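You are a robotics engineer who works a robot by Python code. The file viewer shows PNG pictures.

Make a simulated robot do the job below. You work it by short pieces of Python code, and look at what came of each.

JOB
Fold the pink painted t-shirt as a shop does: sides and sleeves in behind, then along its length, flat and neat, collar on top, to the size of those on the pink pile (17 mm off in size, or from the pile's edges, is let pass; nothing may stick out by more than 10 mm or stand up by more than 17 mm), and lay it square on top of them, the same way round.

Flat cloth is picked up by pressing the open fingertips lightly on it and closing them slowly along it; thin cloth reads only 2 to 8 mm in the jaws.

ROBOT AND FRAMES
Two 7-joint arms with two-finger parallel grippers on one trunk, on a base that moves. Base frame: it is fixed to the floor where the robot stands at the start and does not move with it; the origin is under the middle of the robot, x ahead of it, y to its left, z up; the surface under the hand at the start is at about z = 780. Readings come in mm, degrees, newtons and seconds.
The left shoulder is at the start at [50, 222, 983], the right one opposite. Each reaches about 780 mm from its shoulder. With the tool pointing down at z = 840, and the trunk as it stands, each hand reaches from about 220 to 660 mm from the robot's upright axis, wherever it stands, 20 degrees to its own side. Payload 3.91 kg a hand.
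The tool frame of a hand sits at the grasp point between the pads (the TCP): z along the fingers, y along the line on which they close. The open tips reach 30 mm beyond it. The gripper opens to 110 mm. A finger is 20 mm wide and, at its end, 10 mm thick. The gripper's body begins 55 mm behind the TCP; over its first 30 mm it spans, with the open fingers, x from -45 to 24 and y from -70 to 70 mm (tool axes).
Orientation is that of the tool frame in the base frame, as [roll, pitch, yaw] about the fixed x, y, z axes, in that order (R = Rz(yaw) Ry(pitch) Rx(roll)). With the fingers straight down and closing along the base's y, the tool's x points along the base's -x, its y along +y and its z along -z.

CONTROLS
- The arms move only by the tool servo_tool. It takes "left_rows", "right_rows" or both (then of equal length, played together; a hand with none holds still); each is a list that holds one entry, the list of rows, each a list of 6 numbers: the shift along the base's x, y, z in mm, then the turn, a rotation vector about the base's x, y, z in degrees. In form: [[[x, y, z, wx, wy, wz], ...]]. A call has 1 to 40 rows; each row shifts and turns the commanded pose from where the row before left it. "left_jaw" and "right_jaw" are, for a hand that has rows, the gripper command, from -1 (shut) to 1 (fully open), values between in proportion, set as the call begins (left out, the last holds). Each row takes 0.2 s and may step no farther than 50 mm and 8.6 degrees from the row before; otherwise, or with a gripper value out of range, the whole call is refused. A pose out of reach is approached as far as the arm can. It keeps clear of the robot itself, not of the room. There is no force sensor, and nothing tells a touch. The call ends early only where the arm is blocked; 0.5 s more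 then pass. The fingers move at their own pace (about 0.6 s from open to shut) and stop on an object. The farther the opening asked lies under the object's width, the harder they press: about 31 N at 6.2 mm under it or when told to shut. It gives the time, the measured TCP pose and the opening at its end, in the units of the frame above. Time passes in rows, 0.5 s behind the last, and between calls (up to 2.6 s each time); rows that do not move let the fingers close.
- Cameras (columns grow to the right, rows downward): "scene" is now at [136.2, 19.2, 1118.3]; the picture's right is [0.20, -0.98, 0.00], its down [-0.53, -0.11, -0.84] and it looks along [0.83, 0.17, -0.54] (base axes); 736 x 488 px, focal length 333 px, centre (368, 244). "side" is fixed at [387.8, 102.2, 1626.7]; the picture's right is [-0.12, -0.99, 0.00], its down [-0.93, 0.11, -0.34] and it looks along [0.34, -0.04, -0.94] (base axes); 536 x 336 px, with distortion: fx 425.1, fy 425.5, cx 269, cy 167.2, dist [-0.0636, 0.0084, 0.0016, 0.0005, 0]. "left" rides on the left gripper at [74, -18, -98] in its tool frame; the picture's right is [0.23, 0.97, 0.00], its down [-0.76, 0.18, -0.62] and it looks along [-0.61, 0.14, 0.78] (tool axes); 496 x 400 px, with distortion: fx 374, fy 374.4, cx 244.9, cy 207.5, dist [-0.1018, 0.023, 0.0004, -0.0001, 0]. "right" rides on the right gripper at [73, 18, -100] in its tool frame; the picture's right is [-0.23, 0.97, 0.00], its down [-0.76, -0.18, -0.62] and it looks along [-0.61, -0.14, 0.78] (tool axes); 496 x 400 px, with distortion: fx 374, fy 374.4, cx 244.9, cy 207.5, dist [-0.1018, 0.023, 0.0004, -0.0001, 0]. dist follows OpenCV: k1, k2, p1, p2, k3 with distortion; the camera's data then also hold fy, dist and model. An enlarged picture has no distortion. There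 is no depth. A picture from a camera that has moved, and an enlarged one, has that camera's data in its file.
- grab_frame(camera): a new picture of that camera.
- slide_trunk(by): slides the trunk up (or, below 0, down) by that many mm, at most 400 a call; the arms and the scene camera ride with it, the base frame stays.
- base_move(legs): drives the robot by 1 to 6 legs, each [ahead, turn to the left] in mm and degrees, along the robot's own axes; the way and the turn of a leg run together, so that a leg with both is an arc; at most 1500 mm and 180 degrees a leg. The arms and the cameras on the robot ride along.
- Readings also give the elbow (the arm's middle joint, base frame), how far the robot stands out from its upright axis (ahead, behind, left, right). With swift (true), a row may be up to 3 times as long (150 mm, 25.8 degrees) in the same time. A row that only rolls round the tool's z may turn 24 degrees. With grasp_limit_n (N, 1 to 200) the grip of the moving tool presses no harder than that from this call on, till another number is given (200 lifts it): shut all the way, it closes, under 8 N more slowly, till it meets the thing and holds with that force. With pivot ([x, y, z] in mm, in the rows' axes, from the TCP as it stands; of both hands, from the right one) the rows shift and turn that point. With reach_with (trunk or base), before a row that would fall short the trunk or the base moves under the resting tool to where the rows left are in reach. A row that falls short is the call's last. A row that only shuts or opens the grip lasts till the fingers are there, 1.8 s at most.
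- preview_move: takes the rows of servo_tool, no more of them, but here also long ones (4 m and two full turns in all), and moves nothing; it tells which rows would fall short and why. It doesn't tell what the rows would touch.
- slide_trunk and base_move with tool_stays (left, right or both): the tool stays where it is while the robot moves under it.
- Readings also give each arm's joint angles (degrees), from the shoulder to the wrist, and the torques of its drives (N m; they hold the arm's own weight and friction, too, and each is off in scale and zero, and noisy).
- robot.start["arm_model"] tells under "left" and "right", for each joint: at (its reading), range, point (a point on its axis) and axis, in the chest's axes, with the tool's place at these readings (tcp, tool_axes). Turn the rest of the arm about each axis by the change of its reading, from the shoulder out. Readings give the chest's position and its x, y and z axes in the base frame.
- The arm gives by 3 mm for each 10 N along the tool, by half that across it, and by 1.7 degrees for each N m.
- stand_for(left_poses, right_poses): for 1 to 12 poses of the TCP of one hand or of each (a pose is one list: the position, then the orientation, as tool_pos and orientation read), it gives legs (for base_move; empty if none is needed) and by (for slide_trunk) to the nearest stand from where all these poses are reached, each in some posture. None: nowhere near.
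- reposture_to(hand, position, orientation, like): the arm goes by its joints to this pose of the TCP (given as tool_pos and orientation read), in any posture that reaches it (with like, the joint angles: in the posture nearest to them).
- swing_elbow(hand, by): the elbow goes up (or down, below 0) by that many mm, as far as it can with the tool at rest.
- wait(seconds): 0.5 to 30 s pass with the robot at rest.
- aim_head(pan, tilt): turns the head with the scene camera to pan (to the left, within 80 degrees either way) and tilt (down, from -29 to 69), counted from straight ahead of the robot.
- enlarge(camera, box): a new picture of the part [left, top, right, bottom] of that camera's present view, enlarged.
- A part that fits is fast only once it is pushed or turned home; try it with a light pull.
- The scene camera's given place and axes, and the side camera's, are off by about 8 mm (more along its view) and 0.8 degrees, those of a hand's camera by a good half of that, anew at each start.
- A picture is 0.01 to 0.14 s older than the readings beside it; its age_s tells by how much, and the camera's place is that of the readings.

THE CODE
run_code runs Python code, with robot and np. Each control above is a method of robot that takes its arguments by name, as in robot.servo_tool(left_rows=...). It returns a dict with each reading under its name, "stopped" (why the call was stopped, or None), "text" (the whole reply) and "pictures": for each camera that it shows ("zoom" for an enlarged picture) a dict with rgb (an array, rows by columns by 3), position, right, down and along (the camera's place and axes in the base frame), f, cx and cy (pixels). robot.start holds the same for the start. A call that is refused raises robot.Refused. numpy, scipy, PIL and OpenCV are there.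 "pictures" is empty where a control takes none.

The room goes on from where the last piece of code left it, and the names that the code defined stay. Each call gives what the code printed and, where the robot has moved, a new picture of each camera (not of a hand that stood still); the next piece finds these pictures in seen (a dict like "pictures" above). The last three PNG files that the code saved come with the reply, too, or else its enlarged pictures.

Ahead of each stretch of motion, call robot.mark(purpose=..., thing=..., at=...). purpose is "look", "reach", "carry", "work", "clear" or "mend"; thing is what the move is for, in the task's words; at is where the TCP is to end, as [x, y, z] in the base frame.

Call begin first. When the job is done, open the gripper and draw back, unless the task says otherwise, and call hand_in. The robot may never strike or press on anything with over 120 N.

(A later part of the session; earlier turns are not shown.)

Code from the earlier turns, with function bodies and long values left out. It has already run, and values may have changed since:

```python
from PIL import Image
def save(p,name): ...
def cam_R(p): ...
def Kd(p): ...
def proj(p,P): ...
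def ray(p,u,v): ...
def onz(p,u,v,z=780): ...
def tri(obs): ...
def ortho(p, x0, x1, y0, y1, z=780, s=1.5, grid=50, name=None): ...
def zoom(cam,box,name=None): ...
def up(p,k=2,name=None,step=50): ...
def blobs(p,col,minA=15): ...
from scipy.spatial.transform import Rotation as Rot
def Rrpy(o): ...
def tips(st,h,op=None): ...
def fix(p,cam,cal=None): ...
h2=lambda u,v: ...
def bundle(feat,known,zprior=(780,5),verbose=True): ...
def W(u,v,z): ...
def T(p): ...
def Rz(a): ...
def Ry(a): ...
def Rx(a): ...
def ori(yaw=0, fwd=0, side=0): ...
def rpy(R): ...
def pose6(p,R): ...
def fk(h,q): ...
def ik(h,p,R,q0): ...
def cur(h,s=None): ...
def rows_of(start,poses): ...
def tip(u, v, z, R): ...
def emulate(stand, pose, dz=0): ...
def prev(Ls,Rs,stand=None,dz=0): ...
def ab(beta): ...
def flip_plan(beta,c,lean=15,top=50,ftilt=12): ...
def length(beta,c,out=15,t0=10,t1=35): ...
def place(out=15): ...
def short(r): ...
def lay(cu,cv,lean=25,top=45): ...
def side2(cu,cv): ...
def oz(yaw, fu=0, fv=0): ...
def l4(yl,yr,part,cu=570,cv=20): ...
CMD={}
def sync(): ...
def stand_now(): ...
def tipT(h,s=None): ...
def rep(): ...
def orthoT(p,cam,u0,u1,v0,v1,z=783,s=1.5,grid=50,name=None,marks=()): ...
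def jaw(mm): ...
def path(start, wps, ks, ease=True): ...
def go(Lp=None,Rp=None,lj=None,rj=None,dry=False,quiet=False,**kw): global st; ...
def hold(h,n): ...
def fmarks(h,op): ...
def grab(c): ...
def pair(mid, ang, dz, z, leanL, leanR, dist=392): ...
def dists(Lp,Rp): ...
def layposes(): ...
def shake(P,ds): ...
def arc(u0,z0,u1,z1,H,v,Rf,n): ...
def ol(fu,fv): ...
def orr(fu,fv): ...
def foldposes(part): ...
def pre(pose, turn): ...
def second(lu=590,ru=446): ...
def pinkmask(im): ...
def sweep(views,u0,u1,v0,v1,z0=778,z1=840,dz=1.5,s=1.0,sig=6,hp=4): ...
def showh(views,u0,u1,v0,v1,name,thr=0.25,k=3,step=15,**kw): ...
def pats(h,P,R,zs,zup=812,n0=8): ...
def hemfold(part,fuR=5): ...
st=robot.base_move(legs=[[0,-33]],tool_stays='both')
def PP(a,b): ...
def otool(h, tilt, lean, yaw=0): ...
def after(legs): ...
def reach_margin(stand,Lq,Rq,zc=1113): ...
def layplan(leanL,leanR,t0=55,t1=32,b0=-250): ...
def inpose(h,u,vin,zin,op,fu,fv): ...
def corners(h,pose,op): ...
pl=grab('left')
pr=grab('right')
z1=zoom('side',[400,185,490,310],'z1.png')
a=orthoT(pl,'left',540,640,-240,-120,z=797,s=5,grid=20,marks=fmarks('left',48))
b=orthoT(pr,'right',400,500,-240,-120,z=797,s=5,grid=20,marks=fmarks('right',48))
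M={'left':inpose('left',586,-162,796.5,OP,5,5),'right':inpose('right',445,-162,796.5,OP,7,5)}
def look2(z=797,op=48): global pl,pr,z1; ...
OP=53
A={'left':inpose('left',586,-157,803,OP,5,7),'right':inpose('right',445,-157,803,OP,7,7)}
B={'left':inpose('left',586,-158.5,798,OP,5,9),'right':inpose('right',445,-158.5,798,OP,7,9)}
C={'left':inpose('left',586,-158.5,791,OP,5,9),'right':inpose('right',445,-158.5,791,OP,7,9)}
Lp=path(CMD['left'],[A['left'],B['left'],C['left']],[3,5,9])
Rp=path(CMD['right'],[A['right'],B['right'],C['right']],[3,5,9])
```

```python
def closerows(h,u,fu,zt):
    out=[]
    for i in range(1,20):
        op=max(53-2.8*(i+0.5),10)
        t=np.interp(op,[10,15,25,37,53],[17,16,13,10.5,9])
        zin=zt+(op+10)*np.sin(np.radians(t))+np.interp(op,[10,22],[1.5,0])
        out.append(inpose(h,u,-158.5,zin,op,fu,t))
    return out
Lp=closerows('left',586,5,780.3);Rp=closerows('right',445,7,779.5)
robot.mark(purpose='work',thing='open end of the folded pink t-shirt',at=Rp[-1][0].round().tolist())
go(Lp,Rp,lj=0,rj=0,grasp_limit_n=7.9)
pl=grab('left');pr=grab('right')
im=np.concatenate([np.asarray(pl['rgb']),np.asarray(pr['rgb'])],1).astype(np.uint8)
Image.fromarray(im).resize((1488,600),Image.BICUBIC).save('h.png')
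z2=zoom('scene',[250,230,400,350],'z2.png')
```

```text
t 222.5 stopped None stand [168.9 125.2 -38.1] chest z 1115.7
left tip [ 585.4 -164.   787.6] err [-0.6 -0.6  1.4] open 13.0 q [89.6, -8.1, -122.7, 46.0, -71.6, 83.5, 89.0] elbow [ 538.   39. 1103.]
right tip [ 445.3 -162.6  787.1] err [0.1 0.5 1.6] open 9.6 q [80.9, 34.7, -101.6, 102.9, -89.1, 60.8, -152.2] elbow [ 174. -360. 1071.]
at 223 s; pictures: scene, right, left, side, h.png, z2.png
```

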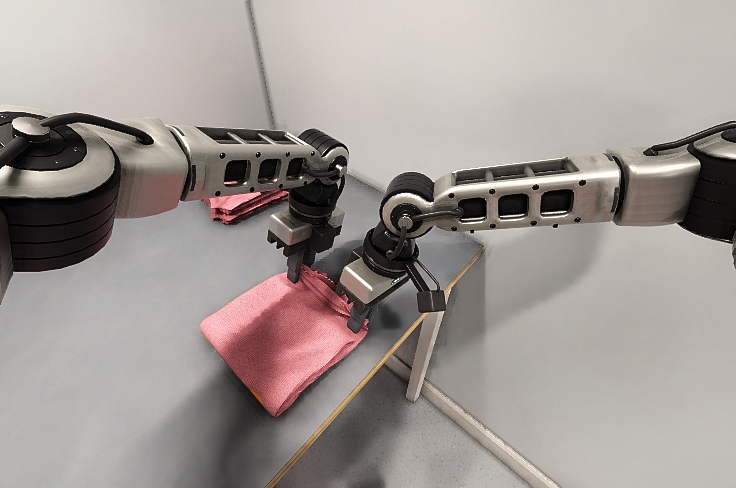

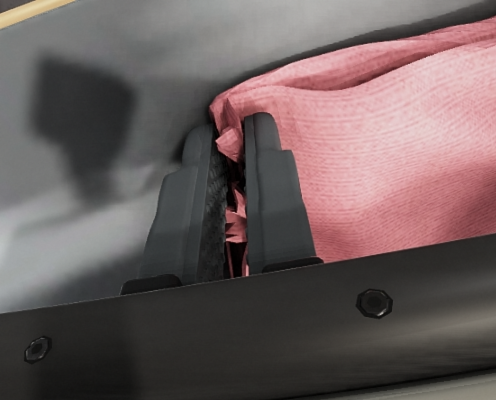

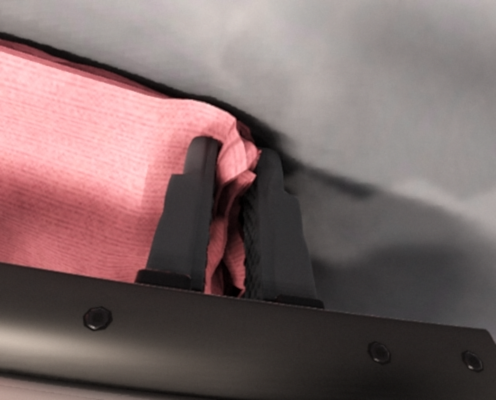

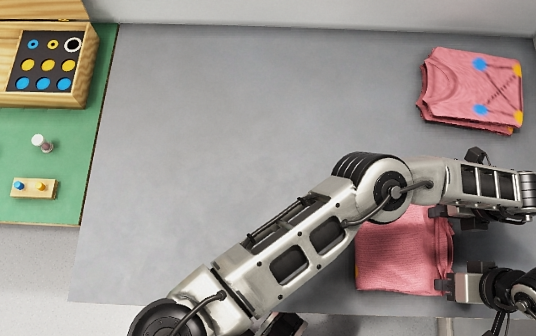

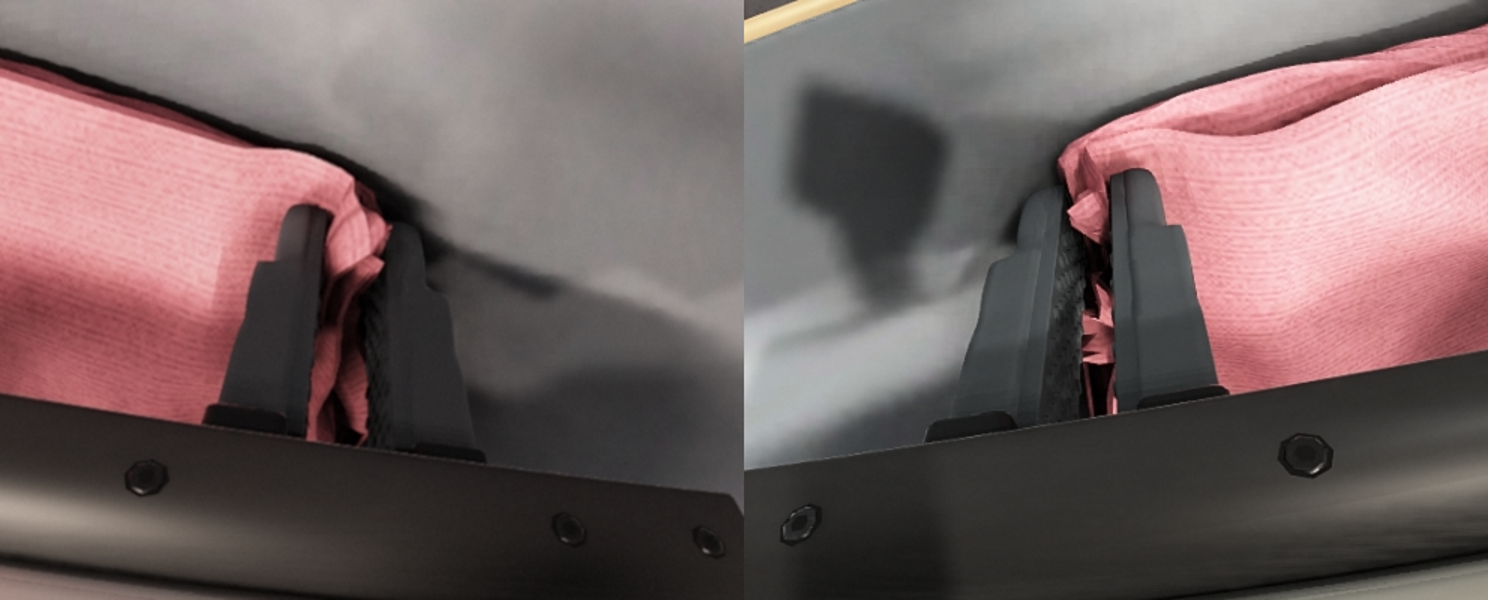

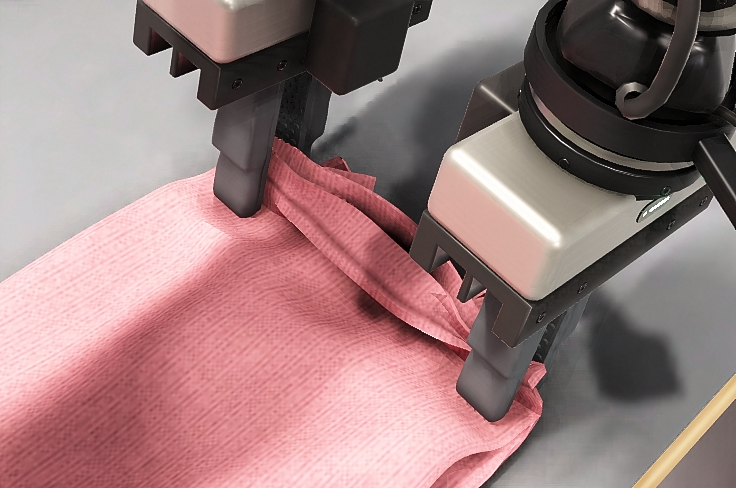

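```python
Lp=hold('left',3)+path(CMD['left'],[tip(586,-152,845,ol(5,14))],[8])
Rp=hold('right',3)+path(CMD['right'],[tip(445,-152,845,orr(7,14))],[8])
robot.mark(purpose='carry',thing='folded pink t-shirt',at=Rp[-1][0].round().tolist())
go(Lp,Rp,lj=0,rj=0,grasp_limit_n=24)
pl=grab('left');pr=grab('right')
im=np.concatenate([np.asarray(pl['rgb']),np.asarray(pr['rgb'])],1).astype(np.uint8)
Image.fromarray(im).resize((1488,600),Image.BICUBIC).save('h.png')
z2=zoom('scene',[190,220,410,420],'z2.png')
```

```text
t 225.2 stopped None stand [168.8 125.2 -38.1] chest z 1115.6
left tip [ 586.3 -152.1  845.6] err [0.3 0.  0.6] open 6.8 q [99.1, -0.5, -119.7, 61.4, -70.5, 83.4, 94.4] elbow [ 564.   68. 1153.]
right tip [ 445.9 -152.   844.7] err [ 0.9  0.1 -0.3] open 5.9 q [87.7, 33.8, -98.6, 108.6, -87.7, 67.5, -144.9] elbow [ 181. -361. 1102.]
at 225 s; pictures: scene, right, left, side, h.png, z2.png
```

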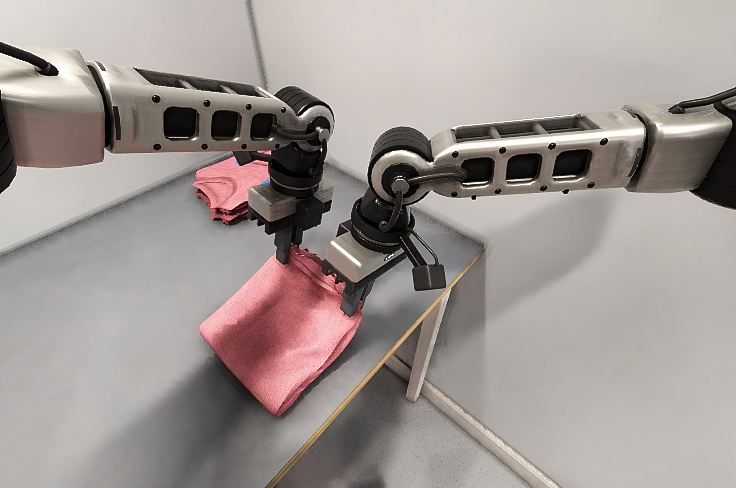

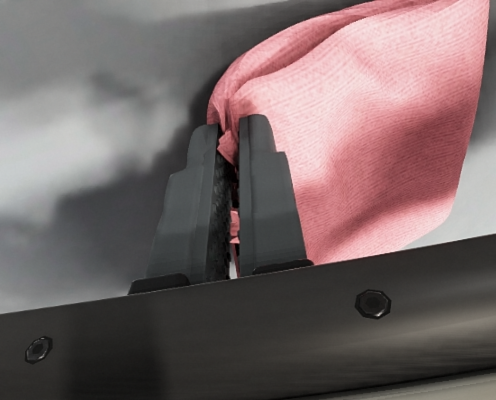

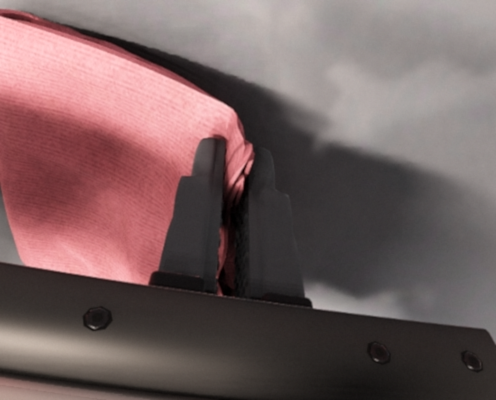

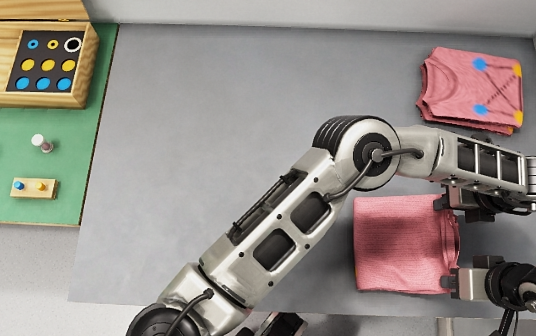

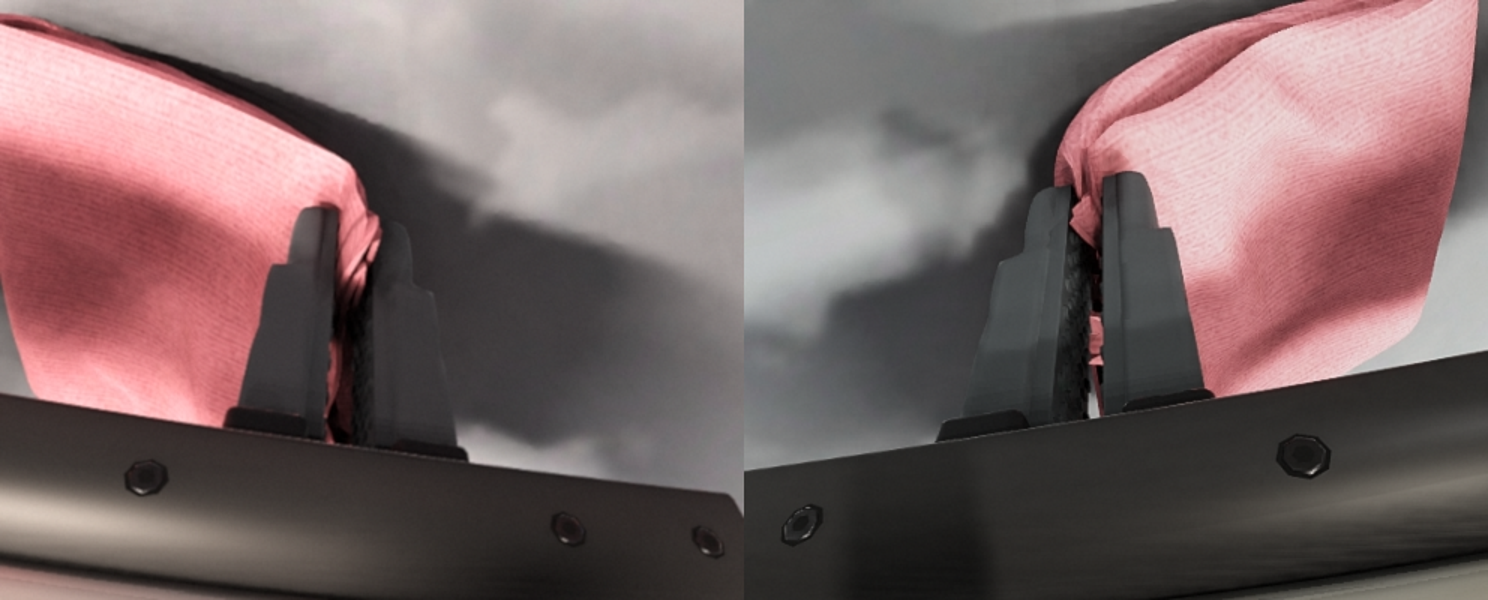

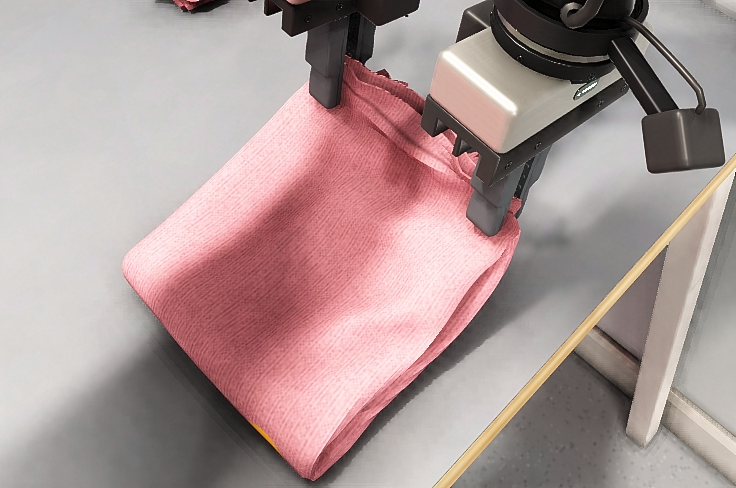

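```python
def elb_min(stand,pose,zc=1115):
    c,s_=np.cos(np.radians(stand[2])),np.sin(np.radians(stand[2]));sy=-222.2
    S=np.array([stand[0]+50*c-sy*s_,stand[1]+50*s_+sy*c,zc]);Wc=T(pose[0]-pose[1][:,2]*190)
    d=np.linalg.norm(Wc-S);n=(Wc-S)/d;al=(d*d+298**2-289**2)/(2*d);r=np.sqrt(max(298**2-al*al,0))
    return int((S+n*al)[1]-r*np.sqrt(1-n[1]**2)),int(d)
print('now',elb_min(stand_now(),CMD['right']))
def solve_legs(target):
    # one turn, then one arc
    from scipy.optimize import fsolve
    f=lambda x: after([[0,x[0]],[x[1],x[2]]])-np.array(target)
    return fsolve(f,[-15,160,25])
for tg in [(280,8,-28),(278,15,-30),(280,25,-28),(278,20,-31)]:
    print(tg,solve_legs(tg).round(1))
# single arc
for d,a in [(160,0),(160,5),(160,-5),(150,8)]: print(d,a,after([[d,a]]).round(1))
S2=(280,8,-28)
for a0,b0,t,ln in [(741,-120,20,12),(760,-100,20,14),(780,-100,25,16),(800,-120,30,18),(780,-60,20,16)]:
    Rr=tip(*PP(a0,b0),1020,otool('right',t,ln));Ll=tip(*PP(a0+140,b0),1020,otool('left',t,ln-2))
    e=[emulate(S2,p) for p in (Ll,Rr)]
    print(a0,b0,elb_min(S2,Rr),elb_min((280,8,-46),(W(280,8,0)+Rz(-18)@(Rr[0]-W(280,8,0)),Rz(-18)@Rr[1])),'before',[T(p+R[:,2]*30).round() for p,R in e],reach_margin(S2,[Ll],[Rr]))
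Ls,Rs=layplan(22,24)
print([elb_min(S2,p) for p in Rs],reach_margin(S2,Ls,Rs))
```

```text
now (-358, 374)
(280, 8, -28) [-26.9 164.4  37. ]
(278, 15, -30) [-22.4 157.   30.5]
(280, 25, -28) [-17.9 151.2  28. ]
(278, 20, -31) [-18.7 152.9  25.8]
160 0 [294.7  26.5 -38.1]
160 5 [298.8  32.1 -33.1]
160 -5 [290.2  21.1 -43.1]
150 8 [292.9  41.2 -30.1]
741 -120 (-334, 483) (-381, 483) before [array([ 698., -207., 1020.]), array([ 565., -166., 1020.])] [[531], [483]]
760 -100 (-312, 499) (-362, 499) before [array([ 723., -194., 1020.]), array([ 589., -153., 1020.])] [[530], [500]]
780 -100 (-291, 514) (-345, 514) before [array([ 742., -200., 1020.]), array([ 608., -159., 1020.])] [[532], [515]]
800 -120 (-287, 523) (-342, 523) before [array([ 755., -225., 1020.]), array([ 621., -184., 1020.])] [[543], [523]]
780 -60 (-269, 524) (-326, 524) before [array([ 753., -161., 1020.]), array([ 620., -120., 1020.])] [[523], [524]]
[(-342, 504), (-326, 509), (-294, 522), (-249, 543)] [[575, 563, 548, 537], [504, 509, 522, 543]]
at 225 s; pictures: none, as the robot has not moved
```

```python
S2=(280,14,-28)
def layplan2(leanL,leanR,t0,t1,b0=-245,aL=964.5,aR=823.5,bend=-98):
    W_=[(b0,1010,t0),(b0+15,980,t0),(-160,912,(t0+t1)/2),(bend,832,t1)]
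    return [tip(*PP(aL,b),z,otool('left',t,leanL)) for b,z,t in W_],[tip(*PP(aR,b),z,otool('right',t,leanR)) for b,z,t in W_]
carR=tip(*PP(780,-60),1020,otool('right',20,16));carL=tip(*PP(921,-60),1020,otool('left',20,14))
for S2 in [(280,14,-28),(280,14,-22),(280,25,-20)]:
  for t0,t1 in [(55,32),(55,45),(55,55),(55,62)]:
    for lL,lR in [(16,18),(22,24)]:
        Ls,Rs=layplan2(lL,lR,t0,t1)
        print(S2,t0,t1,lL,lR,reach_margin(S2,Ls,Rs),short(prev([carL]+Ls,[carR]+Rs,S2))[:260])
```

```text
(280, 14, -28) 55 32 16 18 [[589, 581, 563, 558], [522, 525, 539, 556]] OK
(280, 14, -28) 55 32 22 24 [[574, 566, 546, 541], [500, 503, 517, 536]] OK
(280, 14, -28) 55 45 16 18 [[589, 581, 557, 550], [522, 525, 546, 575]] right hand would fall short: row 5 (row 5: joint 2 at its end (1 is at the shoulder); short by 32.0 mm and 2.0 degrees
(280, 14, -28) 55 45 22 24 [[574, 566, 541, 534], [500, 503, 524, 555]] OK
(280, 14, -28) 55 55 16 18 [[589, 581, 554, 550], [522, 525, 551, 592]] right hand would fall short: row 5 (row 5: joint 2 at its end (1 is at the shoulder); short by 64.0 mm and 0.0 degrees
(280, 14, -28) 55 55 22 24 [[574, 566, 538, 534], [500, 503, 530, 572]] right hand would fall short: row 5 (row 5: joint 2, 5 at its end (1 is at the shoulder); short by 24.0 mm and 0.0 degrees
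(280, 14, -28) 55 62 16 18 [[589, 581, 553, 553], [522, 525, 555, 604]] right hand would fall short: row 5 (row 5: joint 2, 5 at its end (1 is at the shoulder); short by 79.0 mm and 2.0 degrees
(280, 14, -28) 55 62 22 24 [[574, 566, 537, 537], [500, 503, 534, 584]] right hand would fall short: row 5 (row 5: joint 2, 5 at its end (1 is at the shoulder); short by 44.0 mm and 1.0 degrees
(280, 14, -22) 55 32 16 18 [[613, 605, 586, 581], [500, 503, 517, 535]] left hand would fall short: row 2, 3, 4 (row 2: the arm is stretched; short by 55.0 mm and 11.0 degrees
(280, 14, -22) 55 32 22 24 [[597, 589, 570, 564], [477, 481, 495, 515]] left hand would fall short: row 2 (row 2: the arm is stretched; short by 21.0 mm and 4.0 degrees
(280, 14, -22) 55 45 16 18 [[613, 605, 581, 573], [500, 503, 524, 555]] left hand would fall short: row 2, 3, 4 (row 2: the arm is stretched; short by 55.0 mm and 11.0 degrees
(280, 14, -22) 55 45 22 24 [[597, 589, 564, 556], [477, 481, 503, 535]] left hand would fall short: row 2 (row 2: the arm is stretched; short by 21.0 mm and 4.0 degrees
(280, 14, -22) 55 55 16 18 [[613, 605, 578, 572], [500, 503, 530, 573]] left hand would fall short: row 2, 3 (row 2: the arm is stretched; short by 55.0 mm and 11.0 degrees | right hand would fall short: row 5 (row 5: joint 2 at its end (1 is at the shoulder); short by 7.0 mm and 0.0 degrees
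(280, 14, -22) 55 55 22 24 [[597, 589, 562, 556], [477, 481, 509, 553]] left hand would fall short: row 2 (row 2: the arm is stretched; short by 21.0 mm and 4.0 degrees
(280, 14, -22) 55 62 16 18 [[613, 605, 577, 575], [500, 503, 534, 585]] left hand would fall short: row 2, 3 (row 2: the arm is stretched; short by 55.0 mm and 11.0 degrees | right hand would fall short: row 5 (row 5: joint 2, 5 at its end (1 is at the shoulder); short by 24.0 mm and 1.0 degrees
(280, 14, -22) 55 62 22 24 [[597, 589, 560, 558], [477, 481, 513, 565]] left hand would fall short: row 2 (row 2: the arm is stretched; short by 21.0 mm and 4.0 degrees
(280, 25, -20) 55 32 16 18 [[627, 619, 600, 595], [491, 494, 507, 525]] left hand would fall short: row 2, 3, 4, 5 (row 2: the arm is stretched; short by 94.0 mm and 18.0 degrees
(280, 25, -20) 55 32 22 24 [[612, 604, 584, 578], [468, 472, 486, 505]] left hand would fall short: row 2, 3, 4 (row 2: the arm is stretched; short by 66.0 mm and 13.0 degrees
(280, 25, -20) 55 45 16 18 [[627, 619, 595, 586], [491, 494, 514, 545]] left hand would fall short: row 2, 3, 4 (row 2: the arm is stretched; short by 94.0 mm and 18.0 degrees
(280, 25, -20) 55 45 22 24 [[612, 604, 578, 569], [468, 472, 493, 525]] left hand would fall short: row 2, 3 (row 2: the arm is stretched; short by 66.0 mm and 13.0 degrees
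(280, 25, -20) 55 55 16 18 [[627, 619, 592, 585], [491, 494, 520, 562]] left hand would fall short: row 2, 3, 4 (row 2: the arm is stretched; short by 94.0 mm and 18.0 degrees
(280, 25, -20) 55 55 22 24 [[612, 604, 575, 568], [468, 472, 499, 542]] left hand would fall short: row 2, 3 (row 2: the arm is stretched; short by 66.0 mm and 13.0 degrees
(280, 25, -20) 55 62 16 18 [[627, 619, 590, 587], [491, 494, 524, 575]] left hand would fall short: row 2, 3, 4 (row 2: the arm is stretched; short by 94.0 mm and 18.0 degrees
(280, 25, -20) 55 62 22 24 [[612, 604, 574, 570], [468, 472, 503, 555]] left hand would fall short: row 2, 3 (row 2: the arm is stretched; short by 66.0 mm and 13.0 degrees
at 225 s; pictures: scene, side
```

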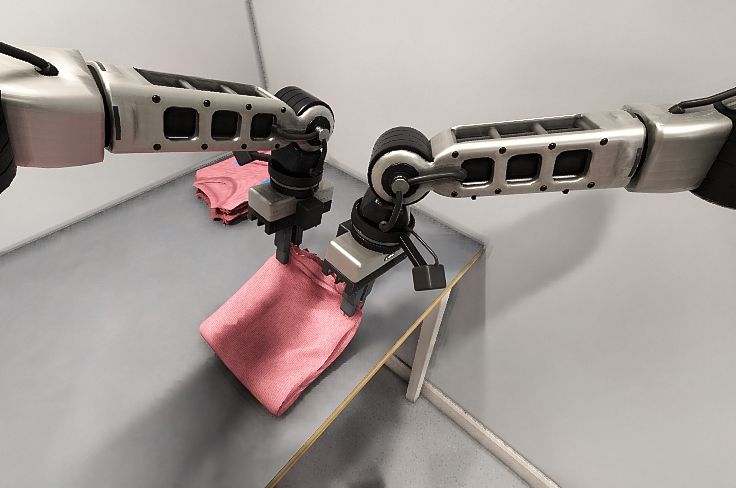

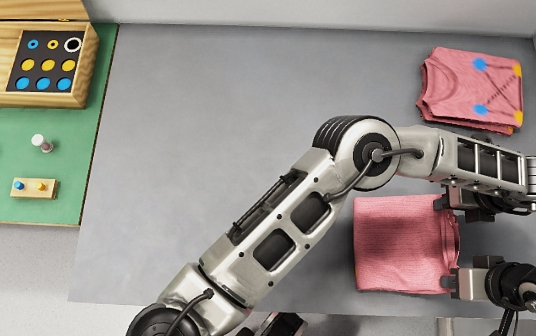

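```python
S2=(280,14,-28)
carR=tip(*PP(780,-60),1020,otool('right',20,16));carL=tip(*PP(921,-60),1020,otool('left',20,14))
eL,eR=emulate(S2,carL),emulate(S2,carR)
Lp=path(CMD['left'],[tip(588,-128,910,ol(6,8)),tip(604,-104,975,ol(7,0)),eL],[6,12,24])
Rp=path(CMD['right'],[tip(447,-128,910,orr(8,8)),tip(463,-100,975,orr(9,0)),eR],[6,12,24])
print([round(np.linalg.norm((a[0]+a[1][:,2]*30)-(b[0]+b[1][:,2]*30)),1) for a,b in zip(Lp,Rp)])
print([elb_min(stand_now(),p)[0] for p in Rp])
go(Lp,Rp,dry=True)
```

```text
[np.float64(141.0), np.float64(141.0), np.float64(140.9), np.float64(140.9), np.float64(140.9), np.float64(141.0), np.float64(141.0), np.float64(141.1), np.float64(141.1), np.float64(141.2), np.float64(141.2), np.float64(141.1), np.float64(140.8), np.float64(140.5), np.float64(140.1), np.float64(139.9), np.float64(139.7), np.float64(139.7), np.float64(139.7), np.float64(139.9), np.float64(140.1), np.float64(140.4), np.float64(140.7), np.float64(141.0)]
[-358, -357, -356, -355, -354, -352, -349, -346, -340, -334, -326, -319, -311, -302, -291, -280, -269, -257, -246, -234, -223, -211, -201, -192]
left 24 max step 17.3 2.9
right 24 max step 17.8 2.9
preview: OK
at 225 s; pictures: scene, side
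```

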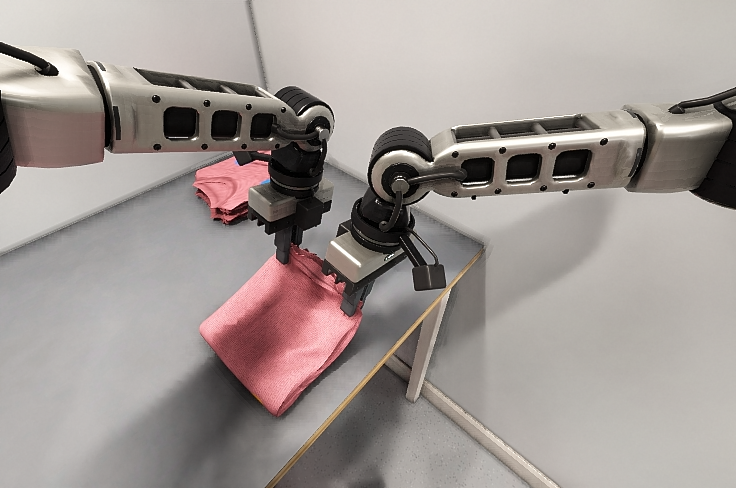

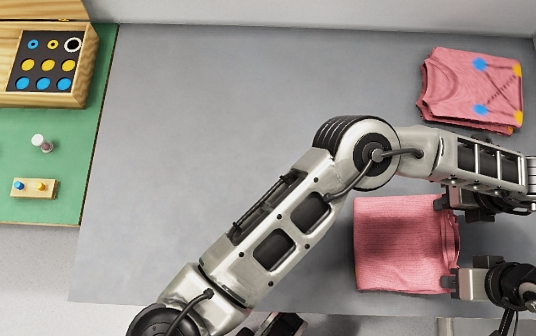

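```python
robot.mark(purpose='carry',thing='folded pink t-shirt',at=Rp[-1][0].round().tolist())
go(Lp,Rp)
ps=grab('scene')
c=proj(fix(ps,'scene'),np.array([(CMD['left'][0]+CMD['right'][0])/2-[0,0,110]]))[0];print(c)
z2=zoom('scene',[int(c[0]-110),int(c[1]-85),int(c[0]+110),int(c[1]+85)],'z2.png')
```

```text
t 230.7 stopped None stand [168.9 125.2 -38.1] chest z 1113.9
left tip [ 752.9 -167.3 1019.5] err [-0.4  0.2 -0.5] open 6.5 q [109.4, 24.4, -105.5, 60.7, -71.9, 68.3, 57.9] elbow [ 618.  186. 1201.]
right tip [ 618.6 -125.9 1019.9] err [-0.1  0.2 -0.1] open 5.9 q [112.3, -12.3, -99.9, 61.7, -88.8, 92.5, -132.5] elbow [ 331. -184. 1220.]
[224.75413517 188.88593701]
at 231 s; pictures: scene, right, left, side, z2.png
```

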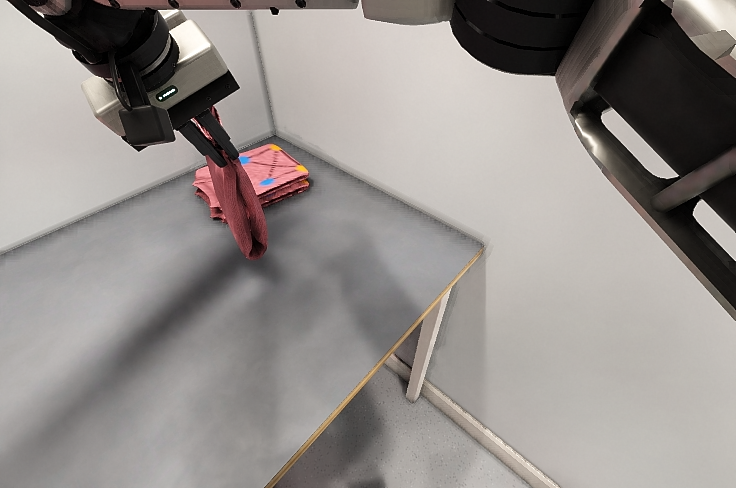

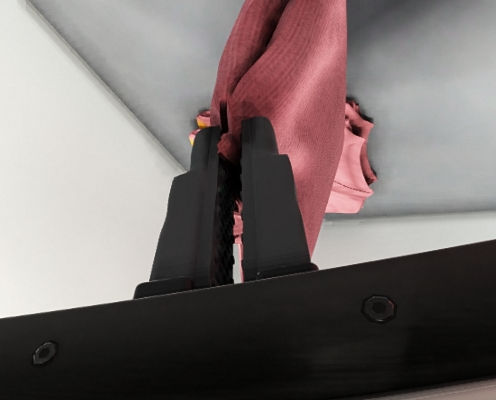

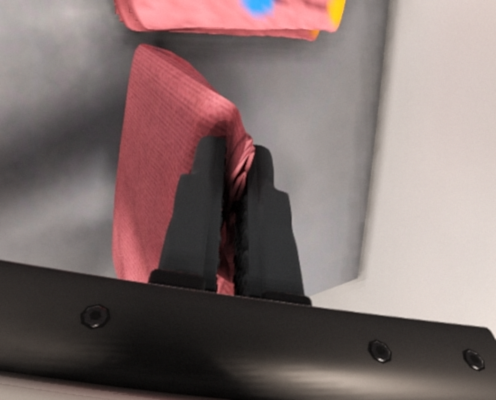

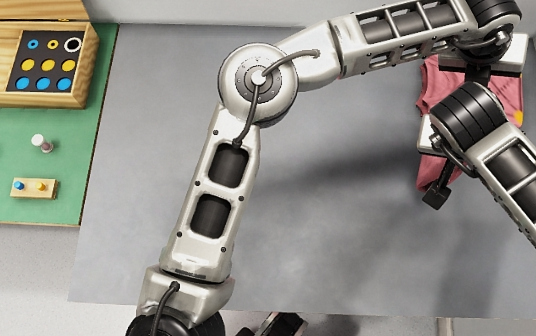

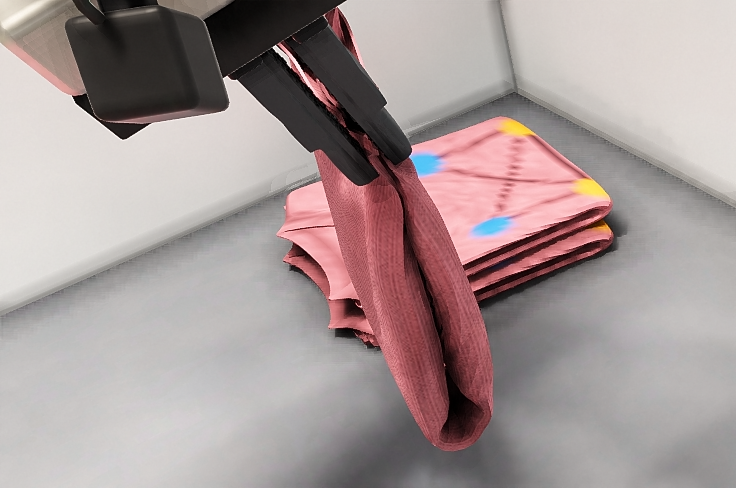

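```python
legs=[[0,-6.9],[157,0],[0,17]]
print(after(legs))
robot.mark(purpose='carry',thing='folded pink t-shirt',at=carR[0].round().tolist())
st=robot.base_move(legs=legs);sync();rep();print(st['stopped'])
ps=grab('scene')
c=proj(fix(ps,'scene'),np.array([W(*PP(897,-130),880)]))[0];print(c)
z2=zoom('scene',[int(c[0]-120),int(c[1]-90),int(c[0]+120),int(c[1]+90)],'z2.png')
```

```text
[279.8695826  14.1914163 -28.       ]
t 234.8 stopped stopped in leg 2: the robot was blocked (the scanner: something stands in the base's way); the commanded pose is now the measured one stand [203.2  87.  -45.2] chest z 1113.9
left tip [ 748.7 -271.3 1019.5] err [0. 0. 0.] open 6.5 q [109.3, 24.4, -105.5, 60.5, -71.9, 68.4, 57.9] elbow [ 657.   95. 1201.]
right tip [ 620.4 -213.6 1019.8] err [0. 0. 0.] open 5.9 q [112.3, -12.8, -100.1, 60.8, -88.7, 92.9, -132.7] elbow [ 329. -233. 1219.]
stopped in leg 2: the robot was blocked (the scanner: something stands in the base's way); the commanded pose is now the measured one
[169.28531256 176.22829493]
at 235 s; pictures: scene, right, left, side, z2.png
```

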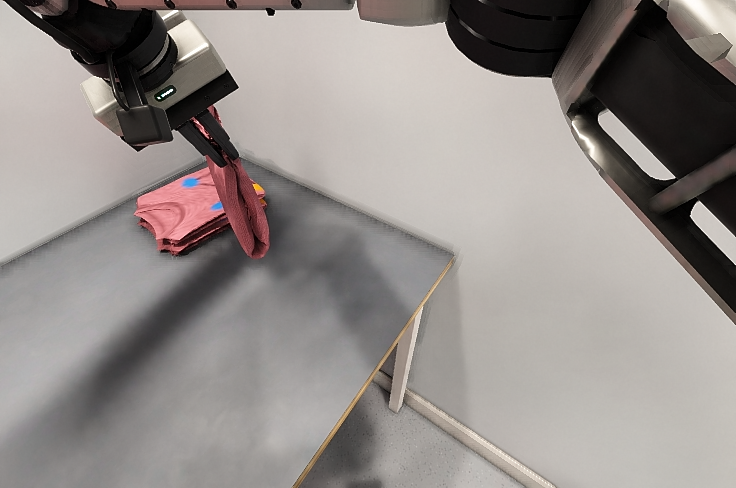

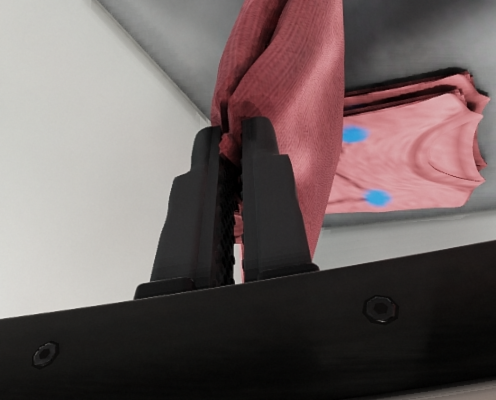

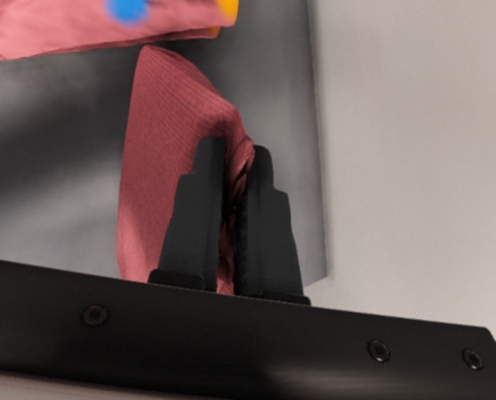

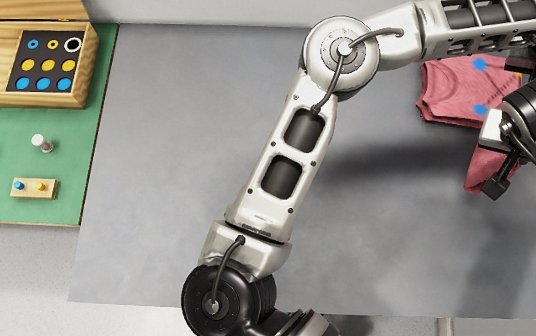

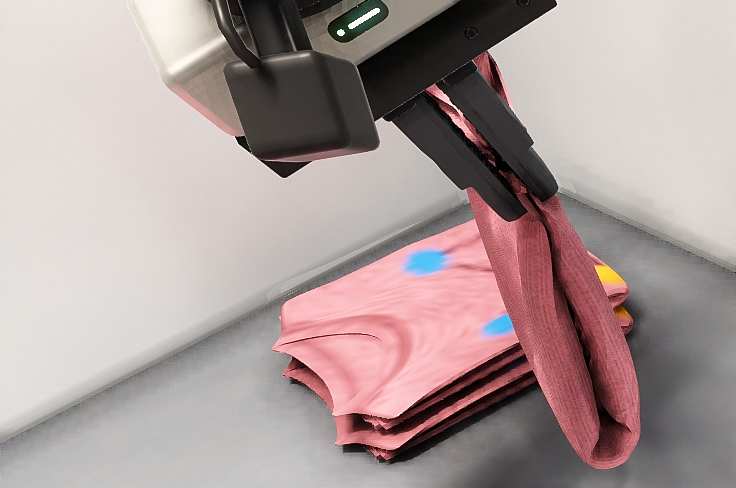

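```python
print(st['text'])
print(st['stands out'])
print(robot.start['stands out'])
ps=grab('scene');pS=grab('side')
z2=zoom('scene',[300,260,600,488],'z2.png')
z3=zoom('side',[200,260,536,336],'z3.png')
def toR(p,s=None):
    s=stand_now() if s is None else s
    d=np.array(p[:2])-s[:2];a=np.radians(-s[2]);return np.array([d[0]*np.cos(a)-d[1]*np.sin(a),d[0]*np.sin(a)+d[1]*np.cos(a)])
print(toR([412,-392]))
```

```text
t: 234.8
left_tool_pos: [695.0, -375.3, 1046.9]
left_orientation: [159.6, -13.1, -28.3]
left_opening: 6.5
left_joint angles: [109.3, 24.4, -105.5, 60.5, -71.9, 68.4, 57.9]
left_joint torques: [15.91, -0.72, 5.21, -3.24, 0.09, -0.63, 0.02]
left_elbow: [664.0, -11.0, 1201.0]
right_tool_pos: [576.9, -297.2, 1046.9]
right_orientation: [-159.1, 14.9, 152.2]
right_opening: 5.9
right_joint angles: [112.3, -12.8, -100.1, 60.8, -88.7, 92.9, -132.7]
right_joint torques: [11.15, 3.25, 4.4, -2.41, -0.36, 0.16, 0.05]
right_elbow: [287.0, -283.0, 1219.0]
trunk travel left (down, up): [-356.0, 127.0]
robot x, y, heading: [214.5, 53.4, -54.4]
stands out: [670.0, 290.0, 400.0, 290.0]
chest position: [214.2, 53.5, 1113.9]
chest axes: [[0.5841, -0.8117, -0.0001], [0.8117, 0.5841, 0.0], [0.0, -0.0001, 1.0]]
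head pan, tilt: [-10.1, 45.9]
stopped in leg 2: the robot was blocked (the scanner: something stands in the base's way); the commanded pose is now the measured one
[670.0, 290.0, 400.0, 290.0]
[490.0, 290.0, 480.0, 410.0]
[ 487.01522677 -189.3689467 ]
at 235 s; pictures: z2.png, z3.png
```

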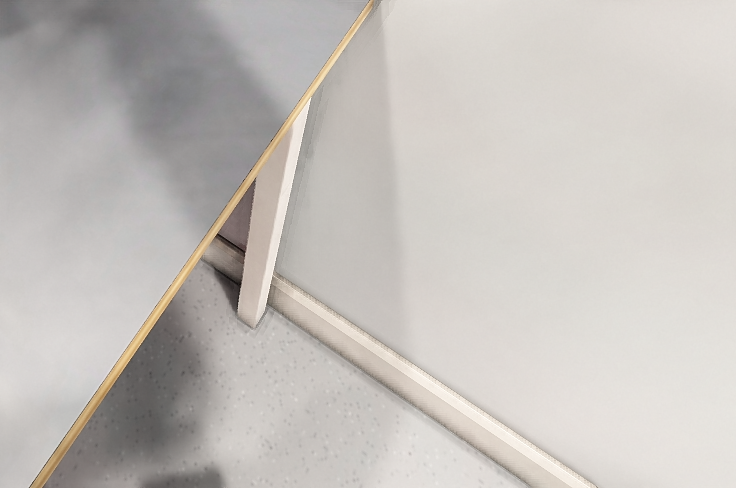

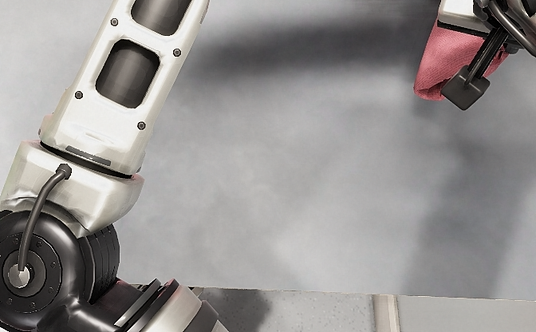

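```python
robot.mark(purpose='look',thing='floor ahead of the base',at=CMD['right'][0].round().tolist())
st=robot.aim_head(pan=0,tilt=69);
pd=grab('scene');save(pd,'s.png')
im=orthoT(pd,'scene',-150,700,-520,400,z=0,s=1.0,grid=100,name='o.png')
```

```text
at 236 s; pictures: scene, side, s.png, o.png
```

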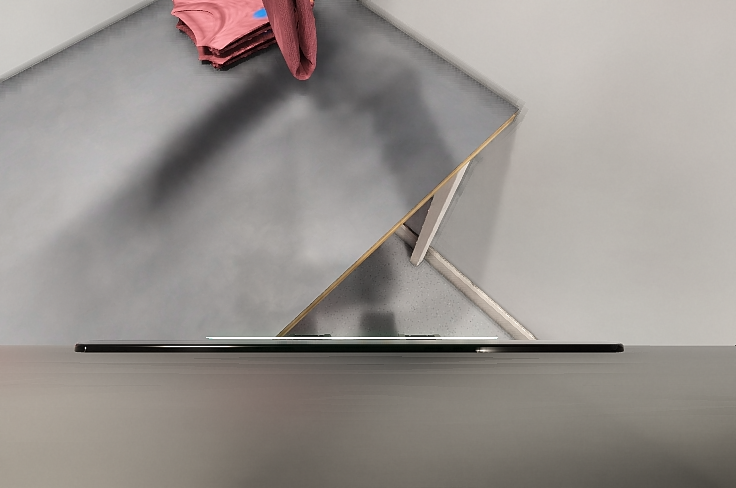

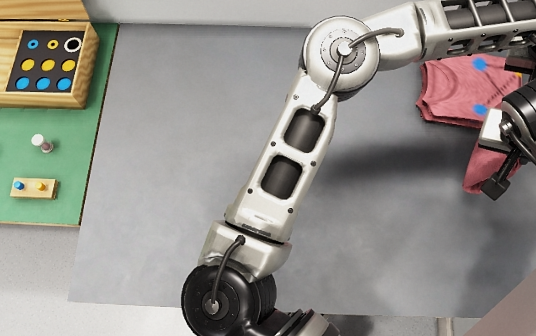

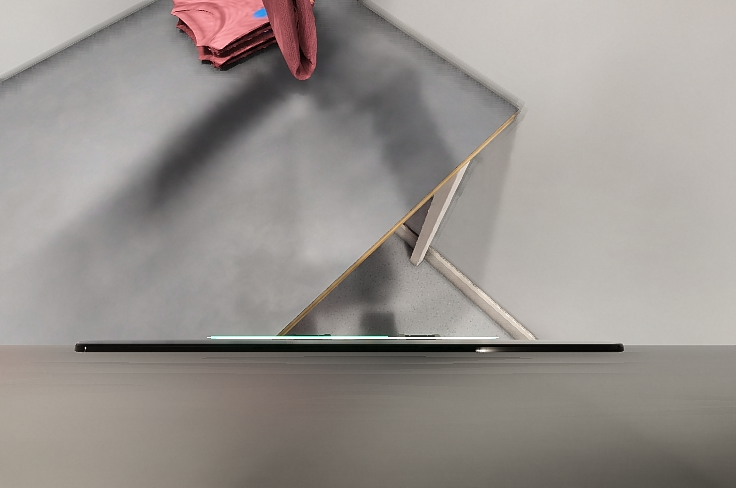

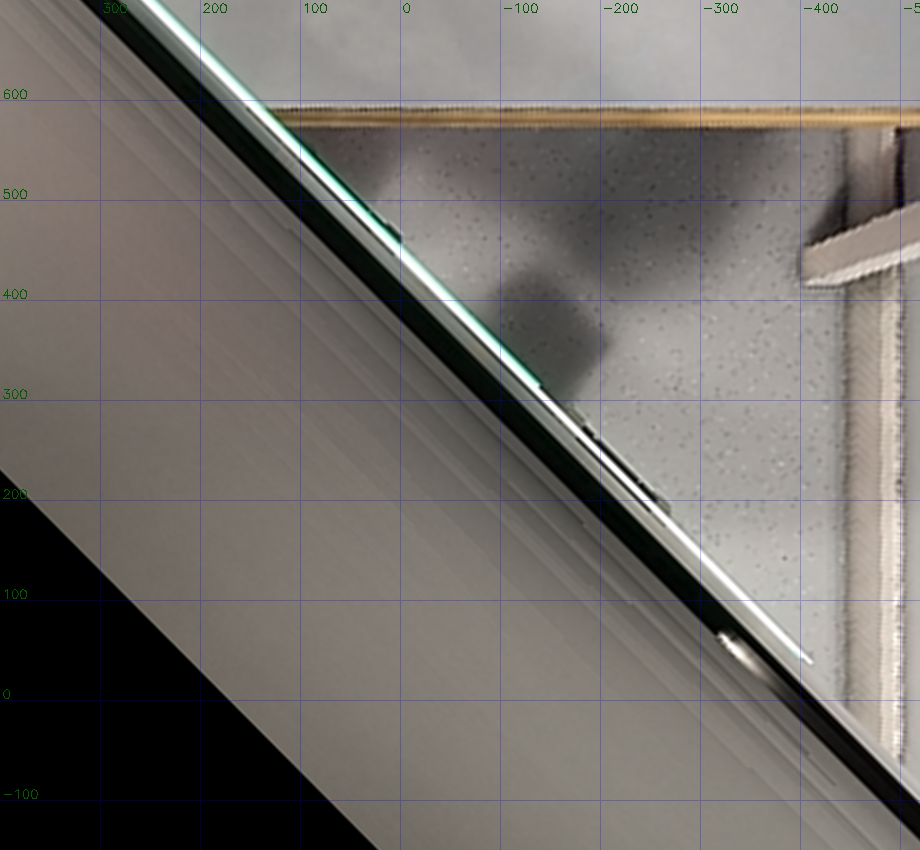

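```python
def plist(P):
    return [list(map(float,p.round(1)))+list(map(float,Rot.from_matrix(R).as_euler('xyz',degrees=True).round(1))) for p,R in P]
for lL,lR,t0,t1 in [(22,24,55,32),(22,24,55,45),(16,18,55,32),(30,30,55,32),(36,34,55,32),(45,40,55,32)]:
    Ls,Rs=layplan2(lL,lR,t0,t1)
    try:
        r=robot.stand_for(left_poses=plist(Ls),right_poses=plist(Rs))
        print(lL,lR,t0,t1,r['text'][:200],after(r.get('legs')).round(1) if r.get('legs') is not None else None)
    except Exception as e: print('ERR',e)
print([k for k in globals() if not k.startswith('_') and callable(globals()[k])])
```

```text
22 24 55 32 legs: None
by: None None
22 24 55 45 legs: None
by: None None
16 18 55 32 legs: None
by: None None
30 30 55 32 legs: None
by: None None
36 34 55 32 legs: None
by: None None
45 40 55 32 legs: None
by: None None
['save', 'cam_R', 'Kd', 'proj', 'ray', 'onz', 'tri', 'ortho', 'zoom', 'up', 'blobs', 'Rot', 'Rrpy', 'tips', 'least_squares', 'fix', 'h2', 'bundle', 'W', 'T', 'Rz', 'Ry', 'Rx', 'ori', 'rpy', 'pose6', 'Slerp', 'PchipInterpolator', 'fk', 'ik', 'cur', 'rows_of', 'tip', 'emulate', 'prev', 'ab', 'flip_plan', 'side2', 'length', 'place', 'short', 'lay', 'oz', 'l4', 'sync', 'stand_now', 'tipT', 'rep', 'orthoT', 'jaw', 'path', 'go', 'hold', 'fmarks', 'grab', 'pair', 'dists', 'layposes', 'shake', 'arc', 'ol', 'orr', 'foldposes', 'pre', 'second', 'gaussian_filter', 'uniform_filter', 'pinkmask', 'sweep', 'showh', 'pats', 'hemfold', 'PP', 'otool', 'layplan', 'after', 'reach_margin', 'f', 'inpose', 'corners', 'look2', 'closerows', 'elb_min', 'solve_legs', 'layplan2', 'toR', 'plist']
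at 236 s; pictures: scene, side
```

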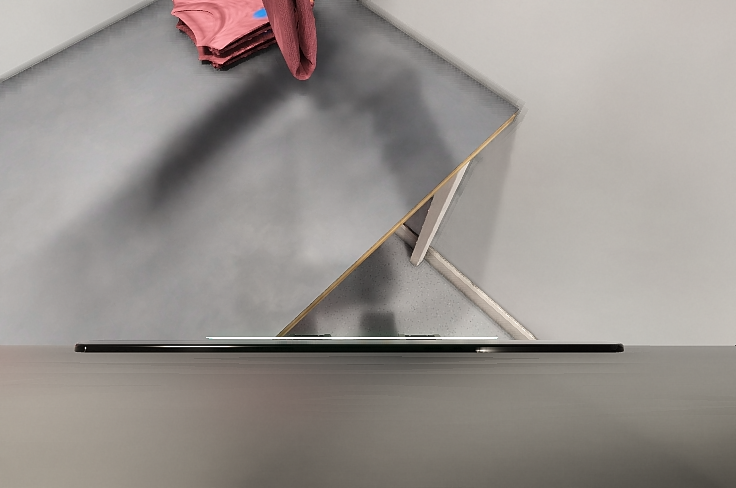

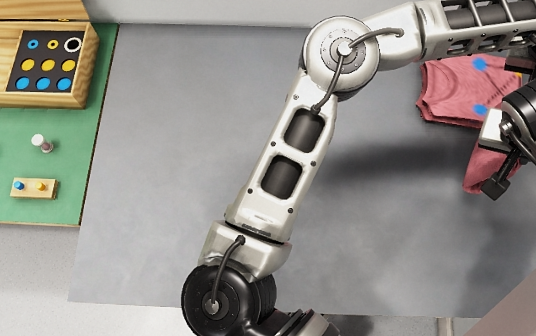

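```python
def sf(L=None,R=None):
    kw={}
    if L: kw['left_poses']=plist(L)
    if R: kw['right_poses']=plist(R)
    r=robot.stand_for(**kw)
    return (r['legs'],r['by'],after(r['legs']).round(1).tolist()) if r.get('legs') is not None else None
for u,v in [(800,-250),(850,-250),(880,-250),(900,-250),(930,-250),(850,-350),(880,-350),(850,0),(900,0),(930,0)]:
    print('R',u,v,sf(R=[tip(u,v,835,orr(0,0))]))
    print('L',u,v,sf(L=[tip(u,v,835,ol(0,0))]))
```

```text
R 800 -250 ([[0.0, -45.0], [106.1, 0.0], [0.0, 105.0]], 0.0, [202.8, -19.1, 14.8])
L 800 -250 ([[0.0, -63.4], [167.7, 0.0], [0.0, 33.4]], 0.0, [149.7, -71.9, -75.2])
R 850 -250 ([[0.0, -63.4], [167.7, 0.0], [0.0, 153.4]], 0.0, [149.7, -71.9, 44.8])
L 850 -250 ([[0.0, -63.4], [167.7, 0.0], [0.0, 33.4]], 0.0, [149.7, -71.9, -75.2])
R 880 -250 ([[0.0, -63.4], [167.7, 0.0], [0.0, 153.4]], 0.0, [149.7, -71.9, 44.8])
L 880 -250 ([[0.0, -63.4], [167.7, 0.0], [0.0, 33.4]], 0.0, [149.7, -71.9, -75.2])
R 900 -250 None
L 900 -250 ([[0.0, -63.4], [167.7, 0.0], [0.0, 33.4]], -100.0, [149.7, -71.9, -75.2])
R 930 -250 None
L 930 -250 None
R 850 -350 ([[0.0, -45.0], [212.1, 0.0], [0.0, 105.0]], 0.0, [202.5, -125.1, 14.8])
L 850 -350 ([[0.0, -63.4], [167.7, 0.0], [0.0, 3.4]], 0.0, [149.7, -71.9, -105.2])
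R 880 -350 None
L 880 -350 ([[0.0, -63.4], [167.7, 0.0], [0.0, 3.4]], -100.0, [149.7, -71.9, -105.2])
R 850 0 ([[-75.0, 0.0], [0.0, 90.0]], 0.0, [150.4, 140.2, 44.8])
L 850 0 ([], 0.0, [203.2, 87.0, -45.2])
R 900 0 None
L 900 0 ([], 0.0, [203.2, 87.0, -45.2])
R 930 0 None
L 930 0 ([[0.0, -90.0], [75.0, 0.0], [0.0, 60.0]], 0.0, [150.0, 34.2, -75.2])
at 236 s; pictures: scene, side
```

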